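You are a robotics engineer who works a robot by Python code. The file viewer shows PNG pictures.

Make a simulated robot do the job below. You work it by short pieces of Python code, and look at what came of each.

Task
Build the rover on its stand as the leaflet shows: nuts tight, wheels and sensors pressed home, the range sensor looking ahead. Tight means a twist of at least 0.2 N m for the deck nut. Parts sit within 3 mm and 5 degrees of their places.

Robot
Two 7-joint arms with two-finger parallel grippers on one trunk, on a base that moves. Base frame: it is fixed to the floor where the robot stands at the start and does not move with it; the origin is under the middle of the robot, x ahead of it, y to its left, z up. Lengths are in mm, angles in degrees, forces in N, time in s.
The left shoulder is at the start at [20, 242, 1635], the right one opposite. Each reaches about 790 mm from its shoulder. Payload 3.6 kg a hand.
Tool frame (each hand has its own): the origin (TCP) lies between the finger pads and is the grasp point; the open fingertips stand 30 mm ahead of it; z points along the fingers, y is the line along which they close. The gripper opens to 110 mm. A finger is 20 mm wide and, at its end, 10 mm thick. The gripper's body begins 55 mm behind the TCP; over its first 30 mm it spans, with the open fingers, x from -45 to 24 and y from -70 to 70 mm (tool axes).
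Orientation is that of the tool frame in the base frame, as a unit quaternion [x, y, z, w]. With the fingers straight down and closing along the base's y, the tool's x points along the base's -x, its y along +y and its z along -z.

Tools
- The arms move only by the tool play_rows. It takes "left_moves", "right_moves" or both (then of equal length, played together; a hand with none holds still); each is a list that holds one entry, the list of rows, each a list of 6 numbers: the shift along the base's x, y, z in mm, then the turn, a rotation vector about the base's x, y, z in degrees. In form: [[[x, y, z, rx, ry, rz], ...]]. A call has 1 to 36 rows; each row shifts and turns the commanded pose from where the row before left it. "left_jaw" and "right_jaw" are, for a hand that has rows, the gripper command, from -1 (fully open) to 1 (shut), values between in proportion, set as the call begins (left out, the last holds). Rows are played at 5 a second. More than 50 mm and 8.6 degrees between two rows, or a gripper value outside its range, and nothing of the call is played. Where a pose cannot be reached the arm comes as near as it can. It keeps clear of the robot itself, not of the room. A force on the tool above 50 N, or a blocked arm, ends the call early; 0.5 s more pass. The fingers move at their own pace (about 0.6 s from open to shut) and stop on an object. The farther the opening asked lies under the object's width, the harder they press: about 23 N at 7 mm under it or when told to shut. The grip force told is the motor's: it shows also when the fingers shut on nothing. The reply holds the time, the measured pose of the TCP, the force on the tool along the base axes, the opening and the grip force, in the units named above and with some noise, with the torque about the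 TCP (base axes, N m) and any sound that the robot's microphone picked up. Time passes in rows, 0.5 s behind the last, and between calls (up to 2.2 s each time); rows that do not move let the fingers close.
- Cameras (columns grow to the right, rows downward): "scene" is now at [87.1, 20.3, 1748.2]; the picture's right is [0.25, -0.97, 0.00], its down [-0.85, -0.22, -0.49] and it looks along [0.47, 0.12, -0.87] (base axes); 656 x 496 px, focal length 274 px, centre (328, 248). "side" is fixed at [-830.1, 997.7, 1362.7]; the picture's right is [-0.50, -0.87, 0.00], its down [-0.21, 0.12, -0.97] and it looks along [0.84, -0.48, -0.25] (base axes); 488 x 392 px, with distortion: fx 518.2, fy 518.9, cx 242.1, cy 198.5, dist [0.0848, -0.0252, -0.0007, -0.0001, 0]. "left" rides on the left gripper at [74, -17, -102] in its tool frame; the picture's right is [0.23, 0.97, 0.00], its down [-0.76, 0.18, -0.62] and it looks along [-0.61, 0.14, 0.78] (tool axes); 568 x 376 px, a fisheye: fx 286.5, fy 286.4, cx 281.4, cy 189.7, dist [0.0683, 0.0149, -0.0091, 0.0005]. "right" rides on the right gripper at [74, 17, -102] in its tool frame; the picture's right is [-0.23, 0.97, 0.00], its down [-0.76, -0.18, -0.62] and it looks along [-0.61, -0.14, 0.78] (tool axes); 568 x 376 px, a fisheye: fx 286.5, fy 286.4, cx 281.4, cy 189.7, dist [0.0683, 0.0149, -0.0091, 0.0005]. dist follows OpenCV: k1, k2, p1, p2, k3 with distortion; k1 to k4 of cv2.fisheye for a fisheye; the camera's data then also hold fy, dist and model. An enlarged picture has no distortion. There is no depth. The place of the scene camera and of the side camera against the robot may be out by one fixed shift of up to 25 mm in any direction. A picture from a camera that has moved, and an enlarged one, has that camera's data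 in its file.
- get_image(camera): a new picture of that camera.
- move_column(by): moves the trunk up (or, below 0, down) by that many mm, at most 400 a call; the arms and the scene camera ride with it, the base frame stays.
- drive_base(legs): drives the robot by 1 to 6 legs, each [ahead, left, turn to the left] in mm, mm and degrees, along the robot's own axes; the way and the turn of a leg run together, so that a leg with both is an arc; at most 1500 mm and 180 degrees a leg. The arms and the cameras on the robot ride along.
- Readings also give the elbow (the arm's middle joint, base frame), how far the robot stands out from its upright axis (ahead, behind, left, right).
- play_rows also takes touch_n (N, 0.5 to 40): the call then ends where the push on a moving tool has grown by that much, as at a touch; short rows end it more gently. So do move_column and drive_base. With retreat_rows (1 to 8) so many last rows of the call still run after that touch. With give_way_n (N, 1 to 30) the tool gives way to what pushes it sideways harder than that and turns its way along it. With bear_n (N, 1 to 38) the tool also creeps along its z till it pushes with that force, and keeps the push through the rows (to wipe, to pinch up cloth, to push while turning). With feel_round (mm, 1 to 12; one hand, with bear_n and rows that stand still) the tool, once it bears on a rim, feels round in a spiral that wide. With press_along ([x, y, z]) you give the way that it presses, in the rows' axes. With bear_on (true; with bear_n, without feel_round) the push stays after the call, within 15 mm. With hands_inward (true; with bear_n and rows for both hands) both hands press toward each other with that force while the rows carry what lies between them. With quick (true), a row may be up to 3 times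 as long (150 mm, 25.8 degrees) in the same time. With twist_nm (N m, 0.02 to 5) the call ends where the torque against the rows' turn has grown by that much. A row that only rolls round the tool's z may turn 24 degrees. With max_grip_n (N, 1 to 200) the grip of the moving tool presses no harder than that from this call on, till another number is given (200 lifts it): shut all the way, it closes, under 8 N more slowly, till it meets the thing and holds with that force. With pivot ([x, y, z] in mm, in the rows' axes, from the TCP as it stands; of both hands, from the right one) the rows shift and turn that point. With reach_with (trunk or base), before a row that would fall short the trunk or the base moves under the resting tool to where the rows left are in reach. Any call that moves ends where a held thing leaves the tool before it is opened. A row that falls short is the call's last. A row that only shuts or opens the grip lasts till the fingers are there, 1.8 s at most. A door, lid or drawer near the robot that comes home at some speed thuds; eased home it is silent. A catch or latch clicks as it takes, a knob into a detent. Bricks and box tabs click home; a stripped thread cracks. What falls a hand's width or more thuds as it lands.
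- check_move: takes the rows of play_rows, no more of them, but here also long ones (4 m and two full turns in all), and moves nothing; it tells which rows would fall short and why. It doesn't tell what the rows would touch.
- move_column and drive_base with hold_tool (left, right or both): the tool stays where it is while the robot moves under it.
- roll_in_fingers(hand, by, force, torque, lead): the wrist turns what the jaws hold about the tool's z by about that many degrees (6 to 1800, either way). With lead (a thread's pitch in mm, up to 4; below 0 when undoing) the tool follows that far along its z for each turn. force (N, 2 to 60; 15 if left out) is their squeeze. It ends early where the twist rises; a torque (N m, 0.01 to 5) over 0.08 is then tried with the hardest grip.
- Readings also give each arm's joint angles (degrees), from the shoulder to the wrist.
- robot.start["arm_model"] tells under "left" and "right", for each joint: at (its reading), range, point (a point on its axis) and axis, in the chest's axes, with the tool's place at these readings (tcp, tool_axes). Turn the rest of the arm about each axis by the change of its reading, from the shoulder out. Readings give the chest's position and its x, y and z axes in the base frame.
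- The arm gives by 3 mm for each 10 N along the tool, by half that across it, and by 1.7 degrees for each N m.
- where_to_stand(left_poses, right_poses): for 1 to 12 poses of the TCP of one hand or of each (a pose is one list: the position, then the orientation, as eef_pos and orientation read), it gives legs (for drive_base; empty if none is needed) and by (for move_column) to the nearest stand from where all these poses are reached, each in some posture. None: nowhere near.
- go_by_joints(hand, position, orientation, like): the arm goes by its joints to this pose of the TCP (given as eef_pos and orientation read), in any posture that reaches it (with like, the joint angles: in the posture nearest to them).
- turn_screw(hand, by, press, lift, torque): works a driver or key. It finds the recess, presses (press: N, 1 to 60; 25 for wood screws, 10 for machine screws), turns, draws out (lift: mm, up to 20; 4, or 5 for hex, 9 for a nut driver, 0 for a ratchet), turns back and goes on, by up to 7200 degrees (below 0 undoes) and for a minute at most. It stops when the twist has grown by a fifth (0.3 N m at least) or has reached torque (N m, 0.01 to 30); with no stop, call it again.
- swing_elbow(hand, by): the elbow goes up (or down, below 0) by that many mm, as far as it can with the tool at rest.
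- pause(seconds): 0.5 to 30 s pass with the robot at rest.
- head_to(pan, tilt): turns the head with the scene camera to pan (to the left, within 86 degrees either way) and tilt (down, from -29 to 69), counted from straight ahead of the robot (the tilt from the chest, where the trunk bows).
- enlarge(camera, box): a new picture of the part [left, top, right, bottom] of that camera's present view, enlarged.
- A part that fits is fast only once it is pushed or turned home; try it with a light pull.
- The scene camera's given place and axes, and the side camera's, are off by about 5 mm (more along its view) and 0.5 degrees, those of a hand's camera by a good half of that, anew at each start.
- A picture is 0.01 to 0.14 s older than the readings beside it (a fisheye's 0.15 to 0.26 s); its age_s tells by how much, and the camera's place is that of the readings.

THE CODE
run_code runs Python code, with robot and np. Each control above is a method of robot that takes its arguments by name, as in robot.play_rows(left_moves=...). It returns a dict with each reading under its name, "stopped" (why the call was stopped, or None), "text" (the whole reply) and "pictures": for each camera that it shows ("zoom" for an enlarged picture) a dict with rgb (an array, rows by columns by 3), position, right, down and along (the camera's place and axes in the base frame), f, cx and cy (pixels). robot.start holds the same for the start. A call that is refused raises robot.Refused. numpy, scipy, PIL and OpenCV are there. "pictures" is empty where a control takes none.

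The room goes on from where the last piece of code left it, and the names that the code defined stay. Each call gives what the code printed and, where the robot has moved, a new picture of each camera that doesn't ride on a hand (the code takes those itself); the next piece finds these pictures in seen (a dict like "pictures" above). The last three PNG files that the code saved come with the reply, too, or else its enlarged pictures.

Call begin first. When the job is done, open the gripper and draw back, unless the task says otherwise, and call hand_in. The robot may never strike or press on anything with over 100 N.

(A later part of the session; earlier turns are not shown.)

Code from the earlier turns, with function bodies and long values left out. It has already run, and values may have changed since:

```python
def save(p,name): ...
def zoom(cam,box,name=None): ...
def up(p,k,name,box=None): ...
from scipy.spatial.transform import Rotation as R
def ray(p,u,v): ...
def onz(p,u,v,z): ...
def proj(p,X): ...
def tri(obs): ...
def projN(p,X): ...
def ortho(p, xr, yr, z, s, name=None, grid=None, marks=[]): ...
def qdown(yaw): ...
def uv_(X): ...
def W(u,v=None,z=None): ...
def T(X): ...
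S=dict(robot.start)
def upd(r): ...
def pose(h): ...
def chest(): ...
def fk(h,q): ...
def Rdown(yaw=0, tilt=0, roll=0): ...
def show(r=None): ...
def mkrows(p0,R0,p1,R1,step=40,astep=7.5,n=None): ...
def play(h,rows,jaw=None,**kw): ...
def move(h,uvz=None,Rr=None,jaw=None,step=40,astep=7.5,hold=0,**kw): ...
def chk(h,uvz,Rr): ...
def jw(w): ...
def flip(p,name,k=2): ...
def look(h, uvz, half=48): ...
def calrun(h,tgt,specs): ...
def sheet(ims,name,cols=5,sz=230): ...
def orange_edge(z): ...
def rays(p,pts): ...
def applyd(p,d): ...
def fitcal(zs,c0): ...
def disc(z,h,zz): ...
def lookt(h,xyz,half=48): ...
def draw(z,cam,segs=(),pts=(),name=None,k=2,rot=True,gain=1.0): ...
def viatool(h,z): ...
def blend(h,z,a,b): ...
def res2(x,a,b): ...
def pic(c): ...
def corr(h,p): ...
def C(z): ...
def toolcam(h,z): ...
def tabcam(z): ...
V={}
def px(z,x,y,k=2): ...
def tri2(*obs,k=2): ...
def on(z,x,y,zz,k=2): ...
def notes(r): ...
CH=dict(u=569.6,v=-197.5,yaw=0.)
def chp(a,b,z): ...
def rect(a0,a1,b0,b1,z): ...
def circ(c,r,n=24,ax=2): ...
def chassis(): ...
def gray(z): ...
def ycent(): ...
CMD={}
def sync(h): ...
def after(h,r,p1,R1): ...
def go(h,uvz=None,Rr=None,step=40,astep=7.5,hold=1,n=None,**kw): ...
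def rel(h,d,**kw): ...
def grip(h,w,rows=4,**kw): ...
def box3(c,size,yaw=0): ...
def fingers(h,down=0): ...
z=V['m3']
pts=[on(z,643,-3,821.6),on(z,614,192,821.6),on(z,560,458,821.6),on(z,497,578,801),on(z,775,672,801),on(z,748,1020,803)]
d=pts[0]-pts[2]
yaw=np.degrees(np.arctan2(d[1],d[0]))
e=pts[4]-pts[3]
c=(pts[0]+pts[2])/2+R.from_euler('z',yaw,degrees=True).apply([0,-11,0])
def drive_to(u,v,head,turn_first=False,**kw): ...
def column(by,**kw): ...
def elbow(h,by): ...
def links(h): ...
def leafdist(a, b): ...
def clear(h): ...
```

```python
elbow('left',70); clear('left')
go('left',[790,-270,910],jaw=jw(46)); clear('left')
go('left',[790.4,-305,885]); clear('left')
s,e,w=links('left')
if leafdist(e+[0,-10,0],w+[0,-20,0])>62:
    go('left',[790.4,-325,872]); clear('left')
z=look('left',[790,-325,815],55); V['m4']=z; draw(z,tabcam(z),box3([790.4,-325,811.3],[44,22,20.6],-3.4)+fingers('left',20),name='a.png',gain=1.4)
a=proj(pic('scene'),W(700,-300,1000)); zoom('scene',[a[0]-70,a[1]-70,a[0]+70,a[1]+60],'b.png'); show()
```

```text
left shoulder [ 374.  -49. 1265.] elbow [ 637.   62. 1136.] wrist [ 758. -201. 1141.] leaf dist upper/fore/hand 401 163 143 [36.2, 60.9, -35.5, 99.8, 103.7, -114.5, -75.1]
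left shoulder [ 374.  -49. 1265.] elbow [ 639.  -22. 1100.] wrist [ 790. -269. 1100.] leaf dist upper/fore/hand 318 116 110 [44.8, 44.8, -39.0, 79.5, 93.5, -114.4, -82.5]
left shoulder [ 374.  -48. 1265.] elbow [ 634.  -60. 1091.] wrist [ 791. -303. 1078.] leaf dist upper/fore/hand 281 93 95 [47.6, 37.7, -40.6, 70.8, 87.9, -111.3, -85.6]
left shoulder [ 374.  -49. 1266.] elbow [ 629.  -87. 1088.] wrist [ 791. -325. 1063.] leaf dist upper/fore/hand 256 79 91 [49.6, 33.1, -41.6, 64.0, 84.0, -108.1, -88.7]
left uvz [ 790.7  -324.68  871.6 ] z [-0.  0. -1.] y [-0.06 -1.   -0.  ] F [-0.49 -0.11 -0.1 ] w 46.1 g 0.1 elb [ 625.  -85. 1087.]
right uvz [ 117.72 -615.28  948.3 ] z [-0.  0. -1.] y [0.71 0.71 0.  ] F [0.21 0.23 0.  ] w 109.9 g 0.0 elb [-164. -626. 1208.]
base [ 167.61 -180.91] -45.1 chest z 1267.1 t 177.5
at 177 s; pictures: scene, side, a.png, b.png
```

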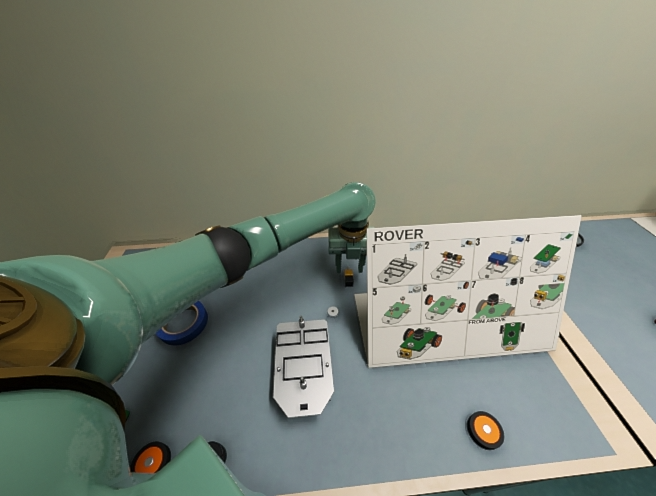

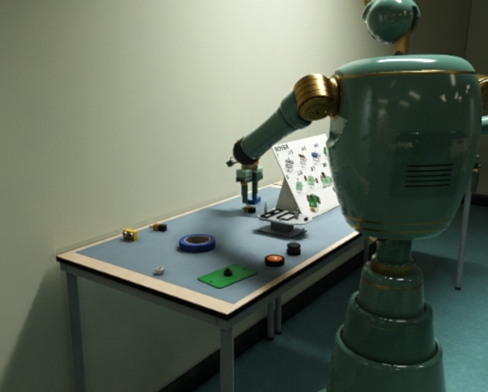

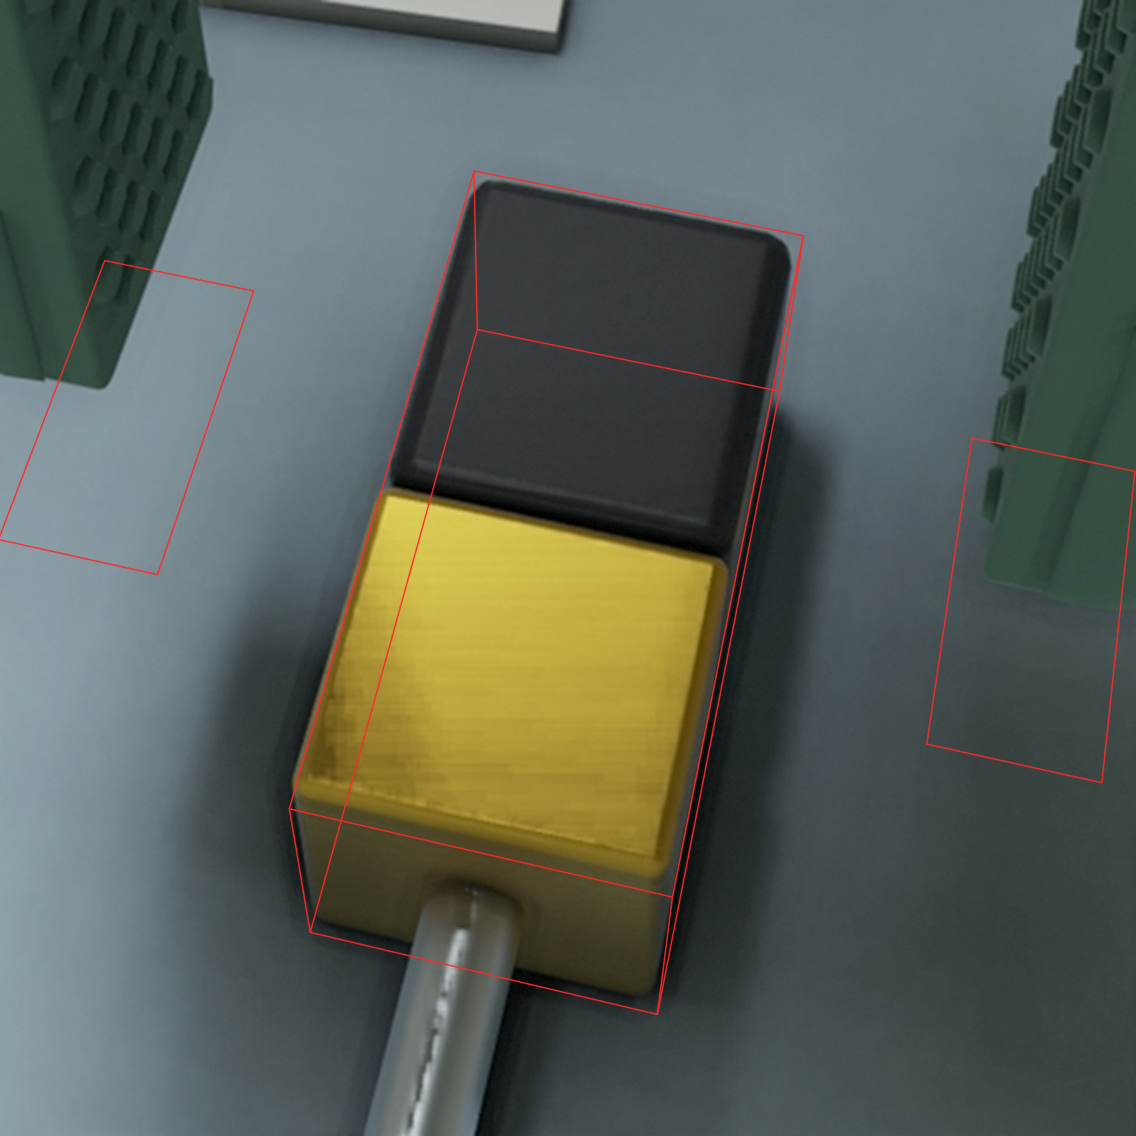

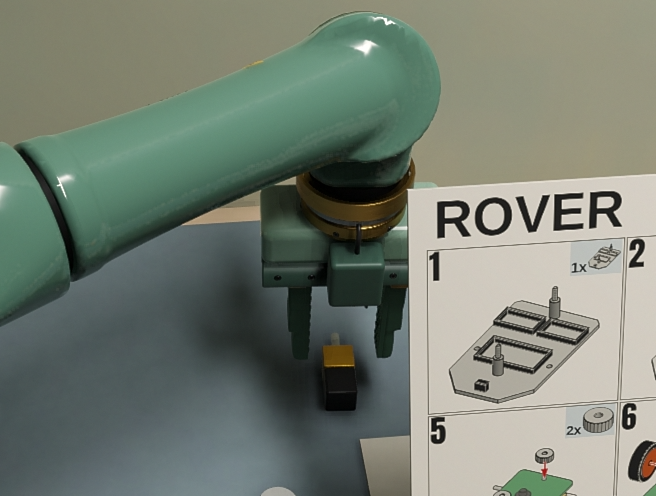

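```python
go('left',[790.2,-325,840],step=12,touch_n=5); clear('left')
z=look('left',[790,-325,815],60); draw(z,tabcam(z),box3([790.4,-325,811.3],[44,22,20.6],-3.4),name='a.png',gain=1.4)
grip('left',None,rows=7,max_grip_n=15); show(); ZG=T(pose('left')[0])[2]
rel('left',[0,0,30],step=15); go('left',[785,-250,900]); show()
z=lookt('left',[0,0,28],70); V['h1']=z; draw(z,toolcam('left',z),box3([0,0,28.7],[44,22,20.6]),name='b.png',gain=1.4)
```

```text
left shoulder [ 374.  -48. 1266.] elbow [ 622.  -96. 1080.] wrist [ 791. -325. 1031.] leaf dist upper/fore/hand 248 81 97 [48.7, 30.7, -42.2, 58.2, 79.5, -101.7, -93.9]
left width 22.0 grip 13.8 F [-0.68  0.19  1.4 ]
left uvz [ 791.4  -325.32  841.1 ] z [-0.    0.01 -1.  ] y [-0.06 -1.   -0.01] F [-0.68  0.19  1.4 ] w 22.0 g 13.8 elb [ 623.  -93. 1078.]
right uvz [ 117.62 -615.01  948.5 ] z [-0.  0. -1.] y [0.71 0.71 0.  ] F [-0.68  0.19 -0.2 ] w 109.9 g 0.0 elb [-163. -625. 1208.]
base [ 167.61 -180.91] -45.1 chest z 1267.1 t 181.8
left uvz [ 783.97 -251.29  901.2 ] z [-0.    0.01 -1.  ] y [-0.06 -1.   -0.01] F [-0.5   0.11 -1.2 ] w 22.0 g 14.0 elb [ 635.   -2. 1097.]
right uvz [ 117.4  -615.02  946.8 ] z [-0.  0. -1.] y [0.71 0.71 0.  ] F [0.  0.  0.3] w 109.9 g 0.1 elb [-166. -627. 1208.]
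base [ 167.57 -181.  ] -45.1 chest z 1267.1 t 184.0
at 184 s; pictures: scene, side, a.png, b.png
```

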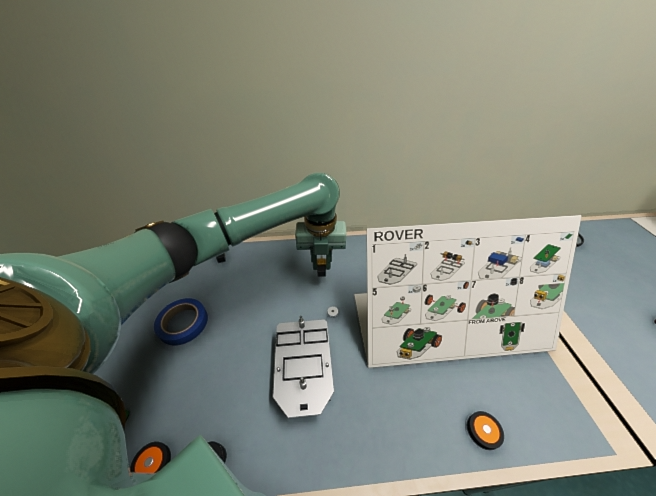

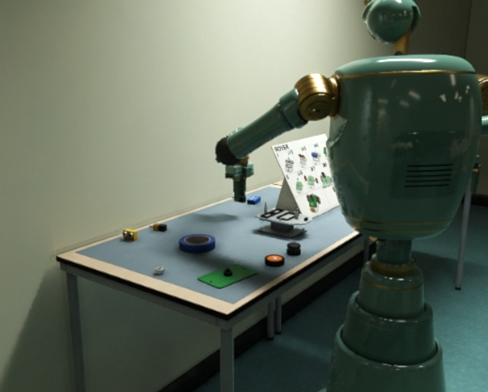

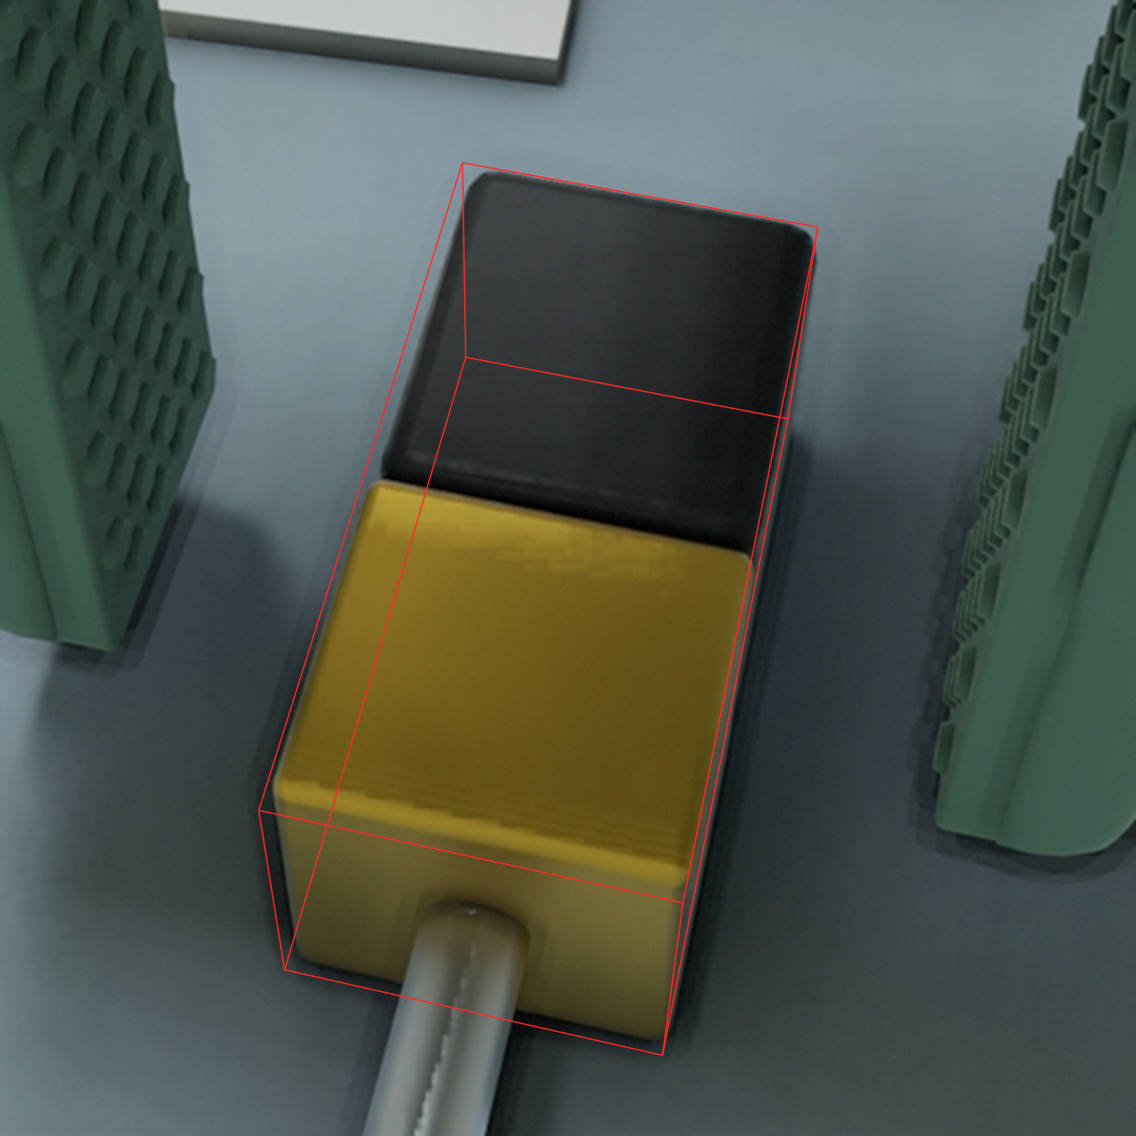

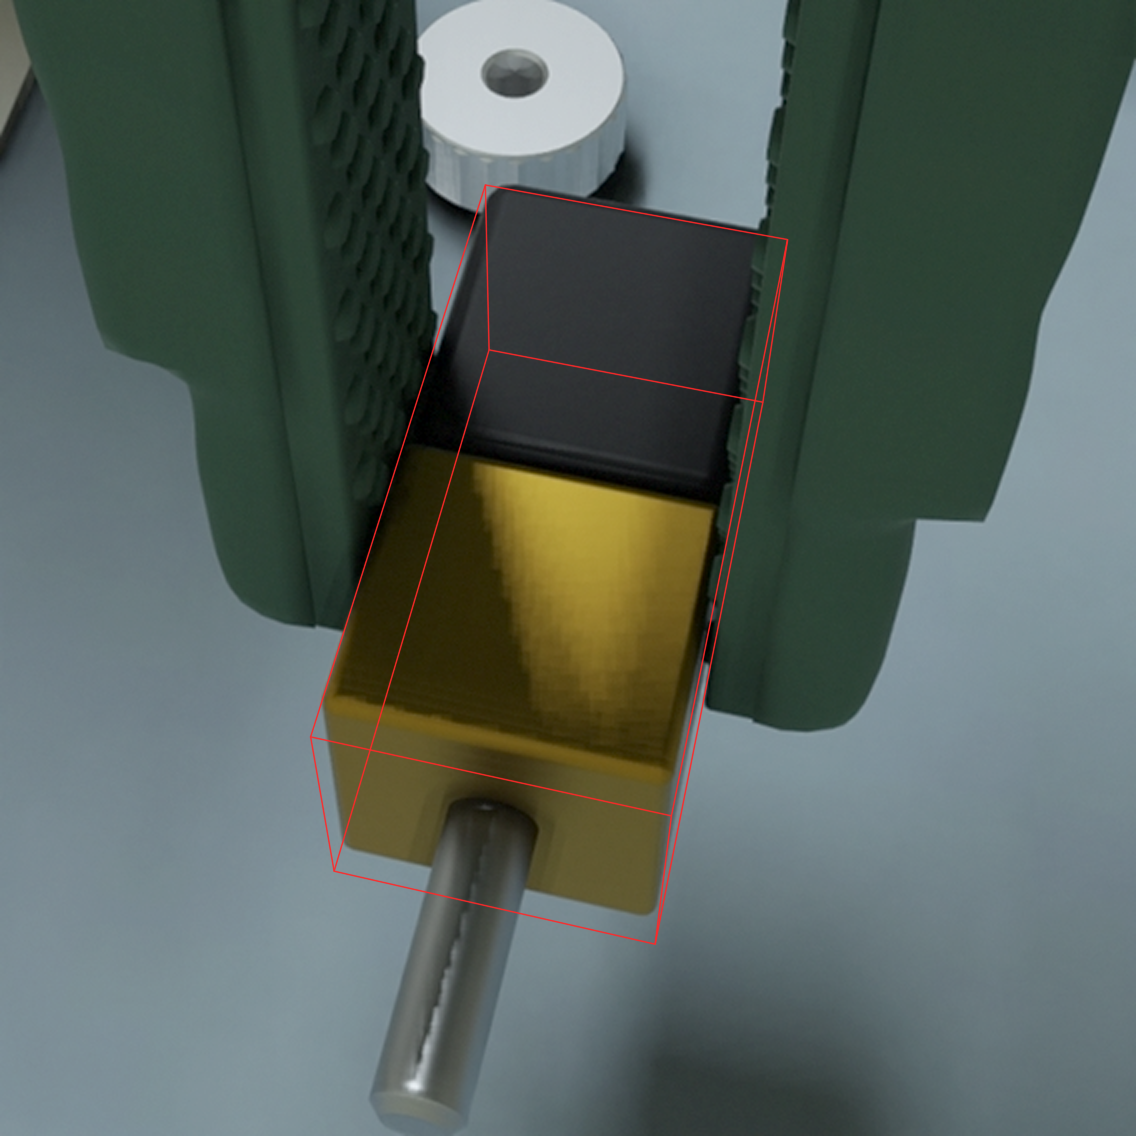

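```python
def both(z,h,toolsegs,tabsegs,name,gain=1.5,k=2):
    P,Rr=z['tool']; tc=toolcam(h,z); cm=tabcam(z)
    A=np.array([cm['right'],cm['down'],cm['along']]).T@np.array([tc['right'],tc['down'],tc['along']]); t=cm['position']-A@tc['position']
    z['A'],z['t']=A,t
    return draw(z,cm,[[A@np.array(p)+t for p in s] for s in toolsegs]+list(tabsegs),name=name,gain=gain,k=k)
go('left',[740,-180,965],Rdown(-140)); go('left',[603.3,-168.7,960],Rdown(-90)); 
z=look('left',[603,-185,862],85); both(z,'left',box3([-1,0,31],[44,22,20]),chassis(),'a.png'); V['p1']=z
go('left',[603.3,-168.7,912],step=15); clear('left')
z=look('left',[603,-170,866],75); both(z,'left',box3([-1,0,31],[44,22,20]),chassis(),'b.png'); V['p2']=z; show()
```

```text
left off by 3.9 mm 0.2 deg [ 741.35 -177.37  962.4 ]
left shoulder [ 374.  -48. 1265.] elbow [ 618.  114. 1153.] wrist [ 602. -171. 1103.] leaf dist upper/fore/hand 442 192 162 [22.4, 70.5, -45.5, 130.4, 89.0, -100.2, 39.0]
left uvz [ 602.57 -170.2   913.1 ] z [ 0.  0. -1.] y [ 1. -0.  0.] F [ 0.61  0.39 -1.3 ] w 22.0 g 13.3 elb [ 619.  115. 1153.]
right uvz [ 117.38 -614.57  947.1 ] z [-0.  0. -1.] y [0.71 0.71 0.  ] F [ 0.01 -1.21  0.3 ] w 109.9 g 0.0 elb [-164. -626. 1208.]
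base [ 167.61 -180.91] -45.1 chest z 1266.6 t 188.8
at 189 s; pictures: scene, side, a.png, b.png
```

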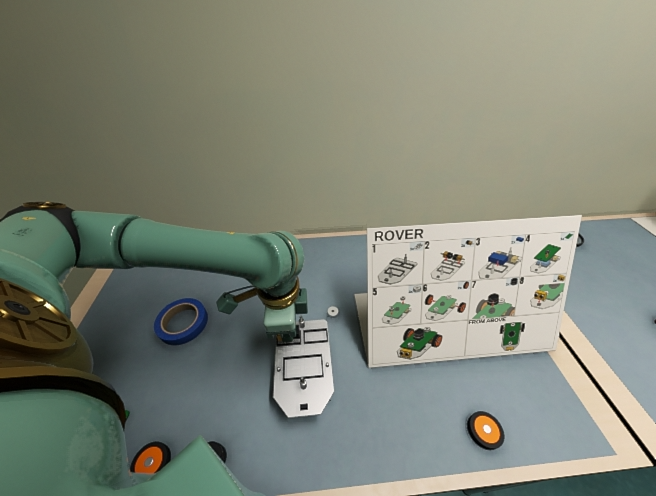

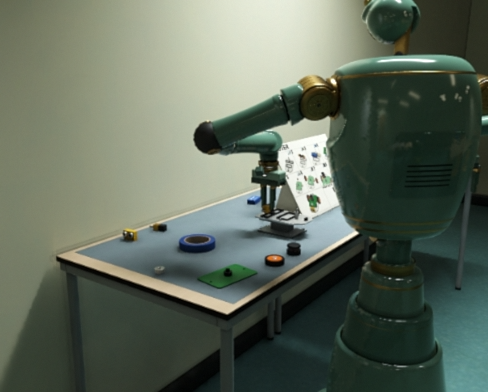

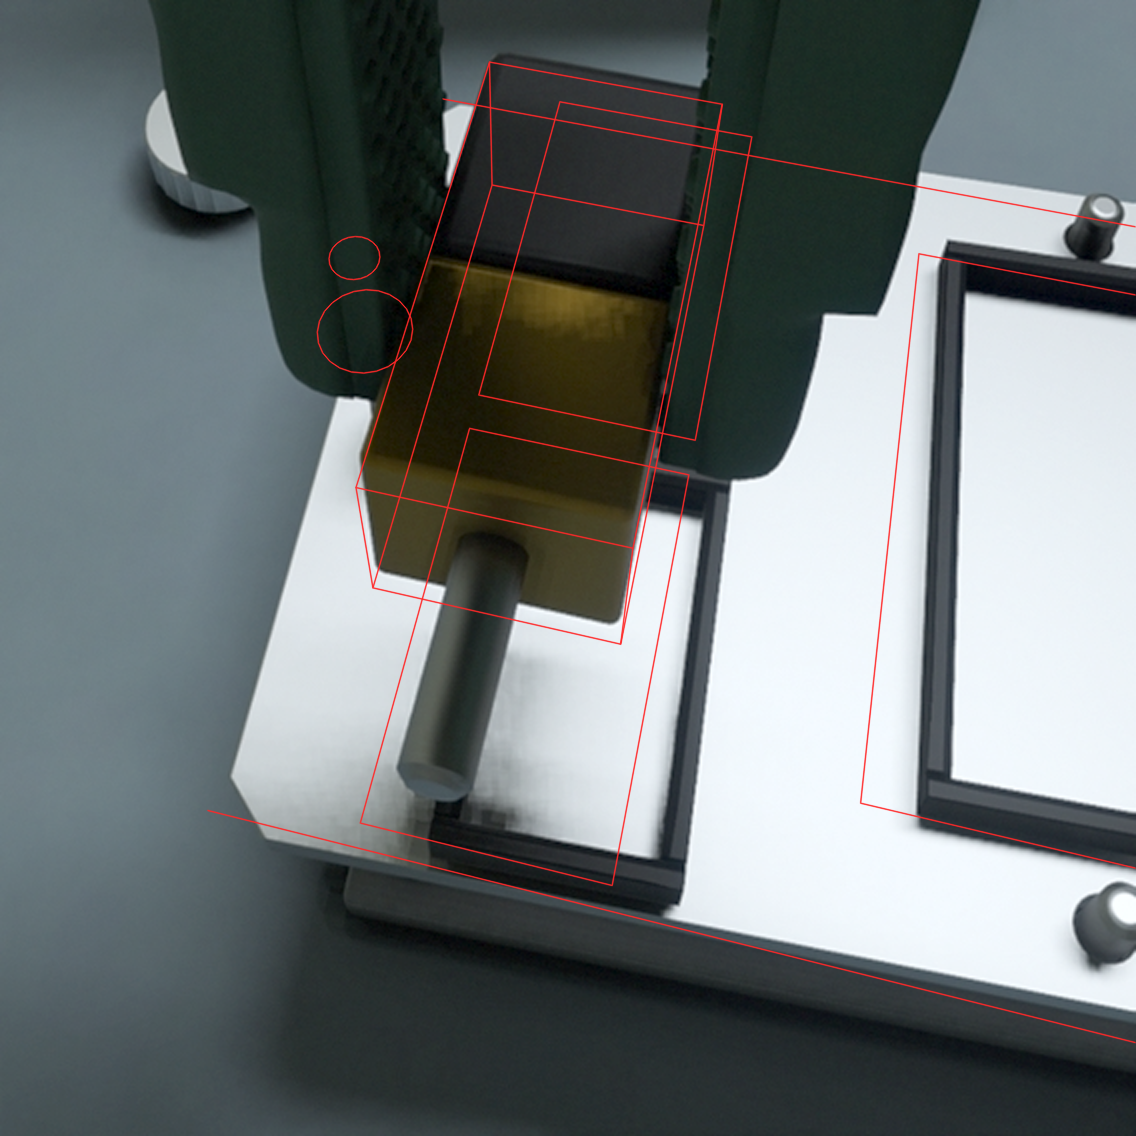

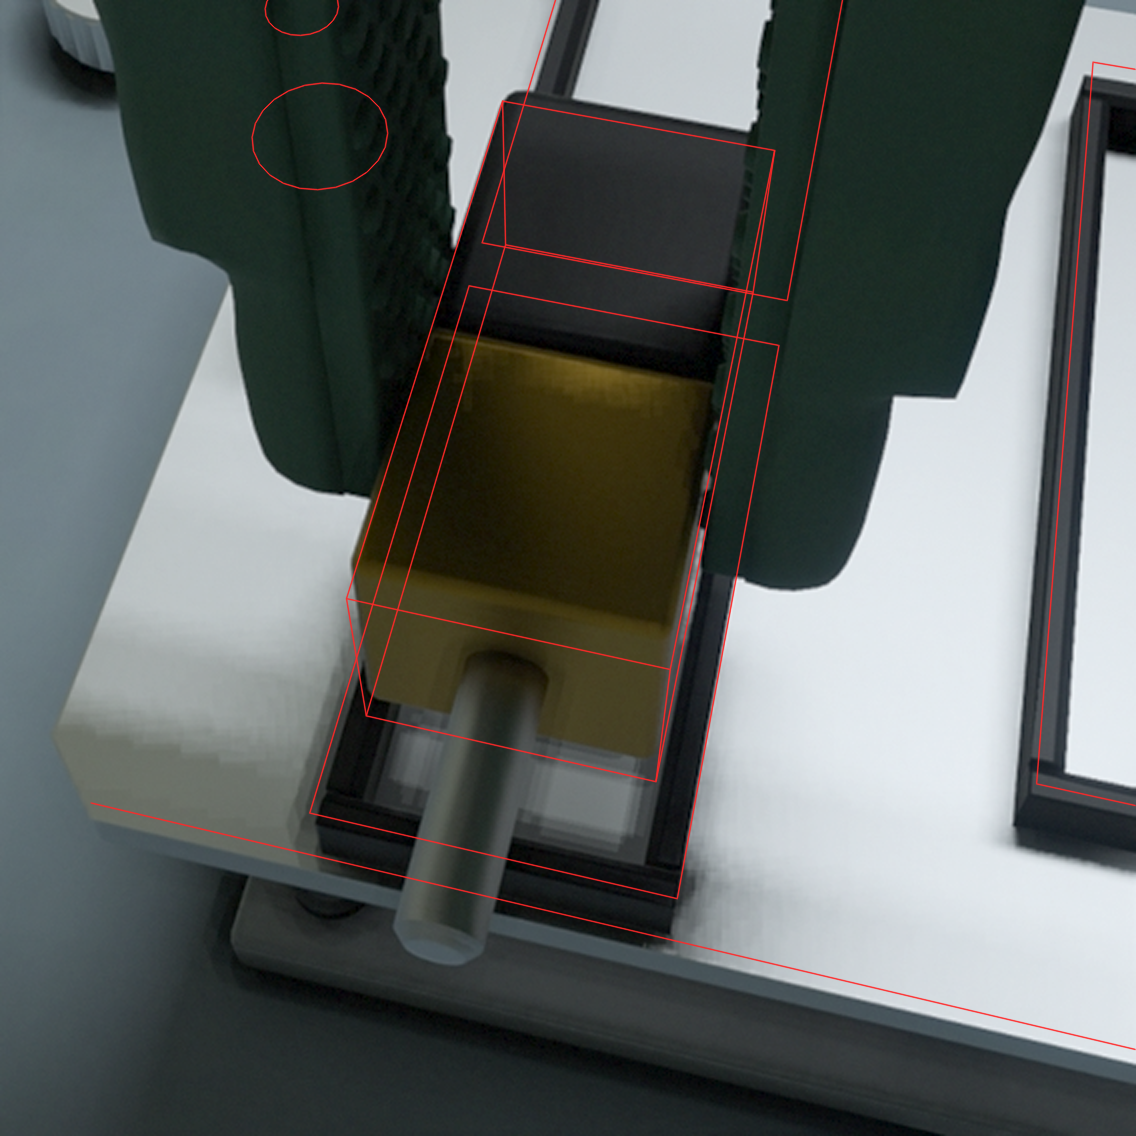

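```python
def onp(cam,z,x,y,ax,val,k=2):
    o,d=ray(cam,*px(z,x,y,k)); return o+d*(val-o[ax])/d[ax]
def settle(t=0.6): return upd(robot.pause(seconds=t))
z=V['p2']; tc=toolcam('left',z)
for zb in(39.5,40.5):
    a,b=onp(tc,z,368,697,2,zb),onp(tc,z,656,760,2,zb); x=(a[0]+b[0])/2; print('bottom',a,b)
    a,b=onp(tc,z,352,561,0,x),onp(tc,z,673,632,0,x); print('top',a,b); zt=(a[2]+b[2])/2
    print('far',onp(tc,z,520,92,2,zt),onp(tc,z,745,131,2,zt),'shaft root top',onp(tc,z,505,652,0,x),'tip',onp(tc,z,440,946,1,0))
settle(); z=look('left',[595,-175,862],95); V['p3']=z
both(z,'left',box3([-2,0,30.3],[44,22,20]),chassis(),'a.png',gain=1.8); show()
```

```text
bottom [20.17 10.97 39.5 ] [ 20.02 -10.78  39.5 ]
top [20.09 10.56 17.11] [ 20.09 -10.84  17.34]
far [-21.19   9.07  17.22] [-21.34  -8.64  17.22] shaft root top [20.09  0.35 26.18] tip [39.16  0.   28.65]
bottom [19.78 11.15 40.5 ] [ 19.63 -10.75  40.5 ]
top [19.71 10.74 17.95] [ 19.71 -10.82  18.18]
far [-21.86   9.24  18.07] [-22.01  -8.6   18.07] shaft root top [19.71  0.46 27.09] tip [39.16  0.   28.65]
left uvz [ 602.49 -170.38  913.1 ] z [ 0.  0. -1.] y [ 1. -0.  0.] F [ 1.22 -0.21 -0.1 ] w 22.0 g 14.3 elb [ 619.  115. 1153.]
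right uvz [ 117.29 -614.53  947.  ] z [-0.  0. -1.] y [0.71 0.71 0.  ] F [0.22 0.99 0.4 ] w 109.9 g 0.1 elb [-165. -628. 1205.]
base [ 167.61 -180.91] -45.1 chest z 1266.6 t 189.4
at 189 s; pictures: scene, side, a.png
```

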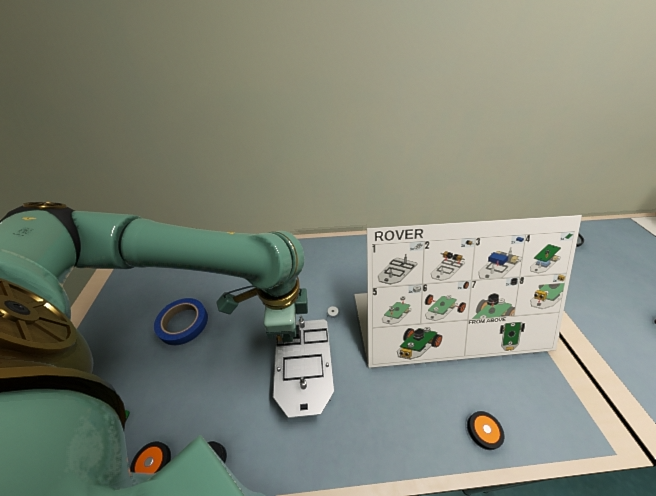

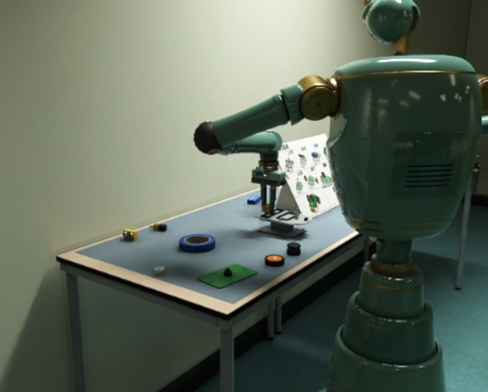

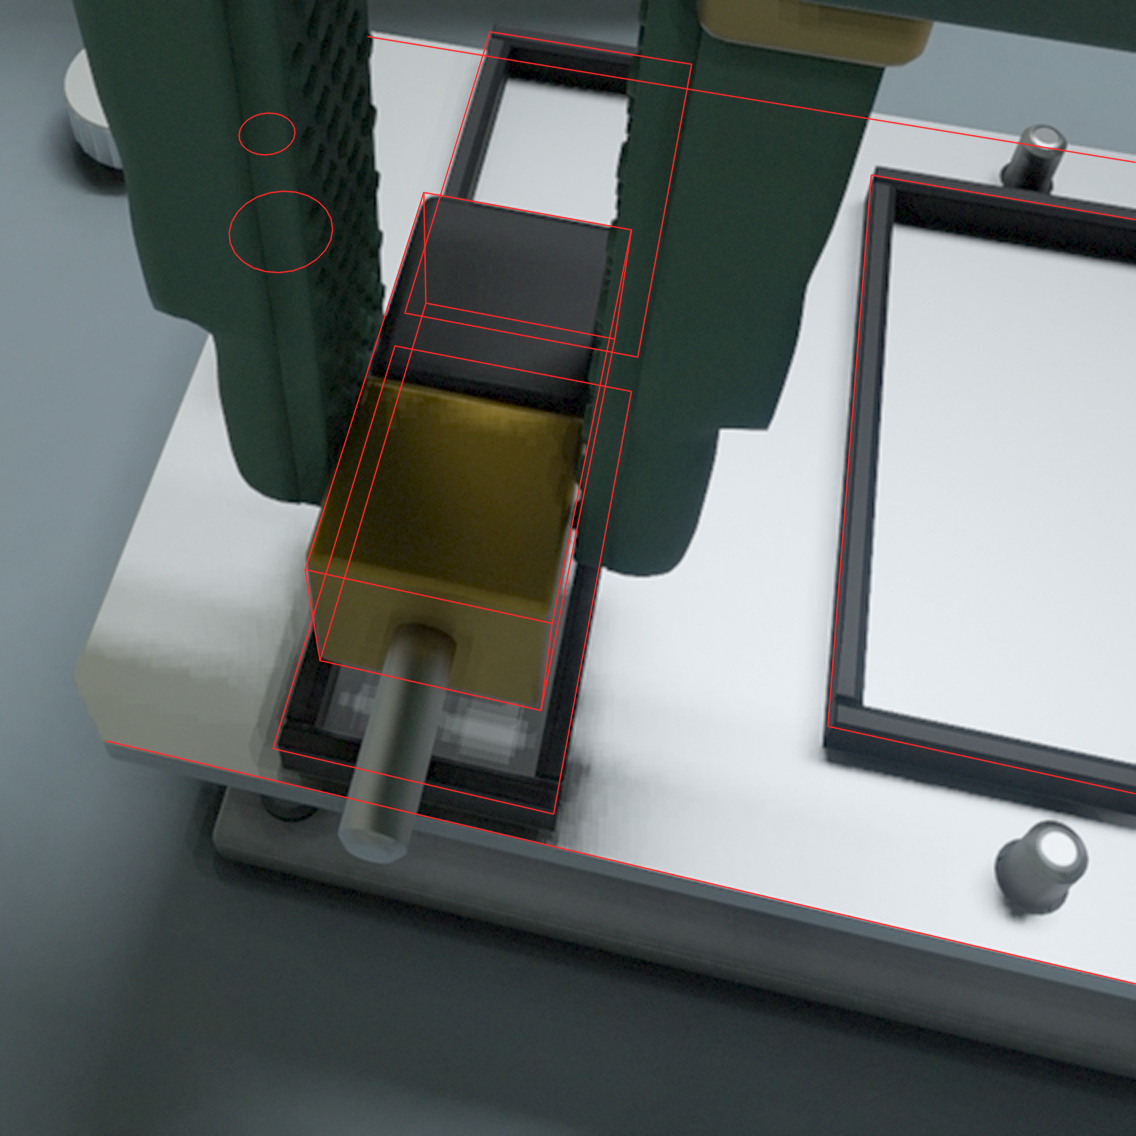

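```python
CH['v']=-197.7
print(z['t'],T(CMD['left'][0]))
go('left',[603.3,-167.9,905],Rdown(-90),hold=3); print(T(pose('left')[0]))
r=go('left',[603.3,-167.9,890],n=10,touch_n=5); notes(r); settle(); show(); print(S['left_wrist_torque'])
z=look('left',[603,-170,866],70); both(z,'left',box3([-2,0,29],[44,22,22]),chassis(),'a.png',gain=1.8);
```

```text
[ 602.47 -170.22  913.32] [ 603.08 -169.15  912.33]
[ 605.03 -169.11  905.5 ]
STOPPED: stopped in row 10 (left hand): the force on the tool changed by as much as was asked; the commanded pose now lies on the row's line, as far along as the tool got
STOPPED stopped in row 10 (left hand): the force on the tool changed by as much as was asked; the commanded pose now lies on the row's line, as far along as the tool got
  > stopped in row 10 (left hand): the force on the tool changed by as much as was asked; the commanded pose now lies on the row's line, as far along as the tool got
left uvz [ 603.91 -167.19  896.9 ] z [ 0. -0. -1.] y [1. 0. 0.] F [-0.66 -0.25  1.5 ] w 22.0 g 13.7 elb [ 612.  116. 1147.]
right uvz [ 117.29 -614.53  947.  ] z [-0.  0. -1.] y [0.71 0.71 0.  ] F [0.44 0.24 0.3 ] w 109.9 g 0.2 elb [-165. -628. 1205.]
base [ 167.61 -180.91] -45.1 chest z 1266.6 t 193.3
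[0.0, 0.02, 0.02]
at 193 s; pictures: scene, side, a.png
```

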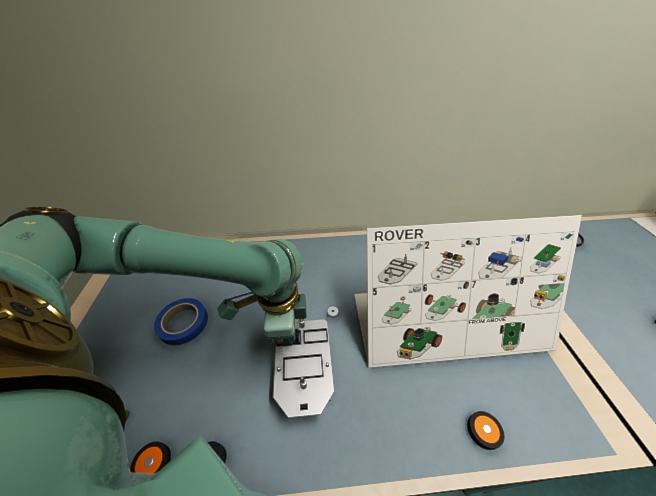

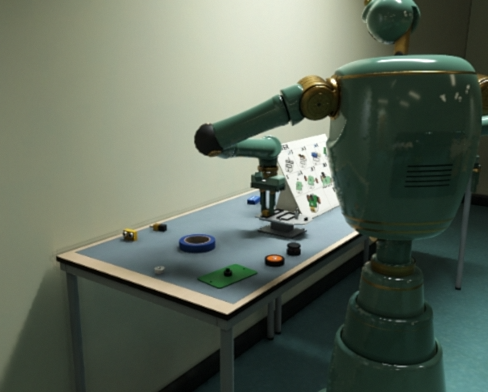

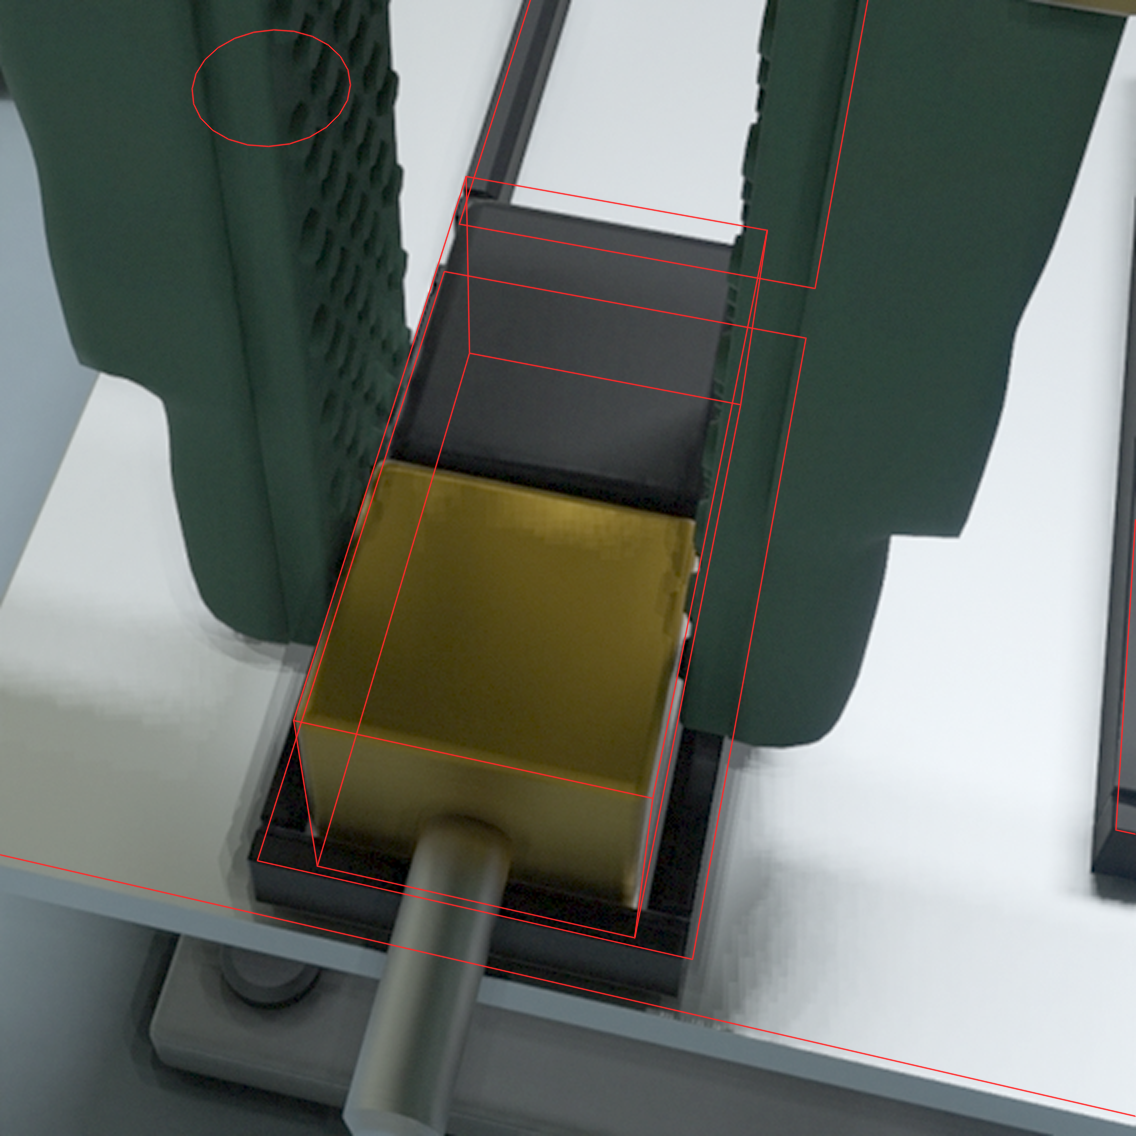

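```python
def bear(h,n,rows=6,**kw):
    r=play(h,[[0]*6]*rows,bear_n=n,**kw); notes(r); print('bear',T(pose(h)[0]),'F',T(S[h+'_contact_force']),'M',T(S[h+'_wrist_torque']),'w',S[h+'_grip_width']); sync(h); return r
bear('left',7,8)
grip('left',36); rel('left',[0,0,8],step=5); go('left',[603,-160,955],jaw=jw(60)); go('left',[595,-165,955],jaw=-1); settle()
z=look('left',[603,-185,866],80); draw(z,tabcam(z),chassis()+box3(chp(33.65,27.75,866),[22,44,22]),name='a.png',gain=1.6);
```

```text
bear [ 603.96 -167.32  896.9 ] F [-0.43  1.5   4.  ] M [-0.02  0.04  0.01] w 22.0
left width 35.9 grip 0.1 F [0.15 0.59 0.7 ]
left off by 4.2 mm 0.0 deg [ 602.54 -168.55  901.1 ]
at 200 s; pictures: scene, side, a.png
```

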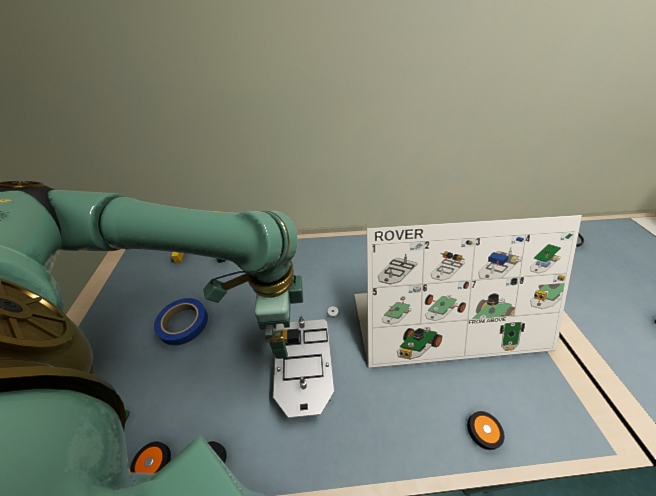

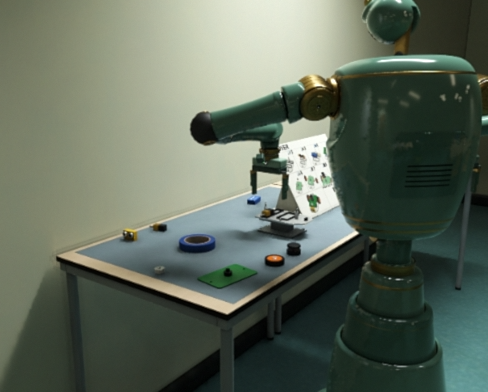

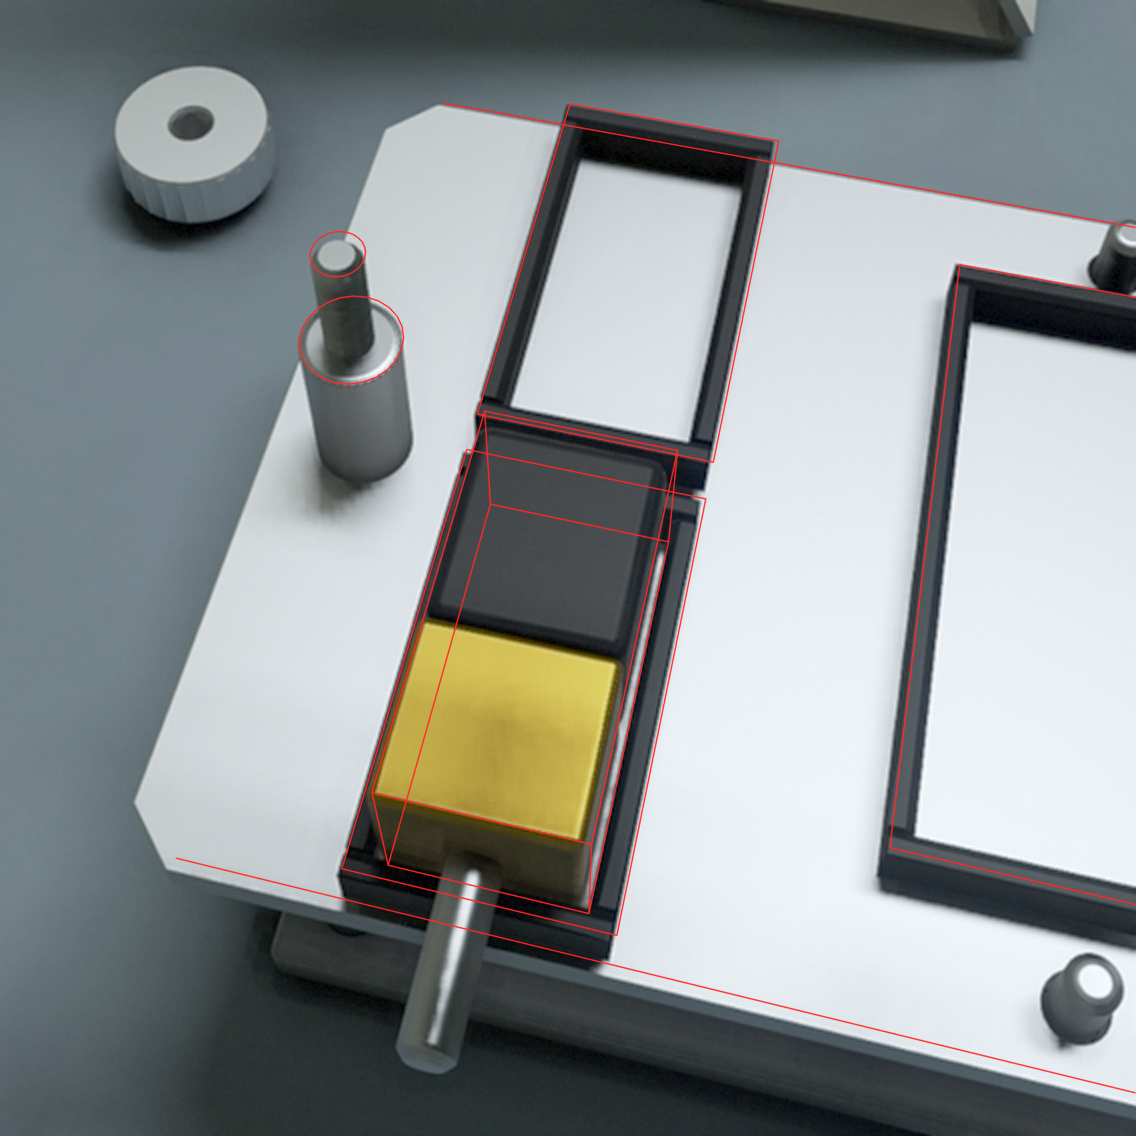

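```python
go('left',[640,-60,980],Rdown(-30))
drive_to(168,-55,-58); show(); clear('left')
upd(robot.head_to(pan=58,tilt=42))
go('left',[800,30,950],Rdown(0),hold=3); print(chk('left',[914,42,840],Rdown(0))); settle()
flip(pic('left'),'a.png'); z=look('left',[914,42,812],50); V['n1']=z; flip(z,'b.png'); clear('left')
```

```text
left uvz [656.57 -42.53 981.4 ] z [ 0. -0. -1.] y [ 0.68  0.74 -0.  ] F [ 0.26  0.1  -0.5 ] w 109.8 g 0.1 elb [ 657.  189. 1344.]
right uvz [  25.67 -468.98  947.9 ] z [ 0.  0. -1.] y [0.84 0.54 0.  ] F [ 0.15 -0.4   0.  ] w 109.9 g 0.1 elb [-250. -420. 1208.]
base [168.09 -61.81] -57.9 chest z 1265.9 t 204.0
left shoulder [ 400.   28. 1264.] elbow [ 656.  192. 1341.] wrist [ 656.  -42. 1171.] leaf dist upper/fore/hand 509 312 289 [21.0, 107.9, -49.8, 135.8, 95.9, -64.3, 71.8]
every row is in reach
left shoulder [ 400.   28. 1264.] elbow [ 657.  193. 1336.] wrist [ 799.   31. 1142.] leaf dist upper/fore/hand 509 384 376 [19.5, 107.3, -56.8, 103.7, 114.8, -54.5, 70.9]
at 208 s; pictures: scene, side, a.png, b.png
```

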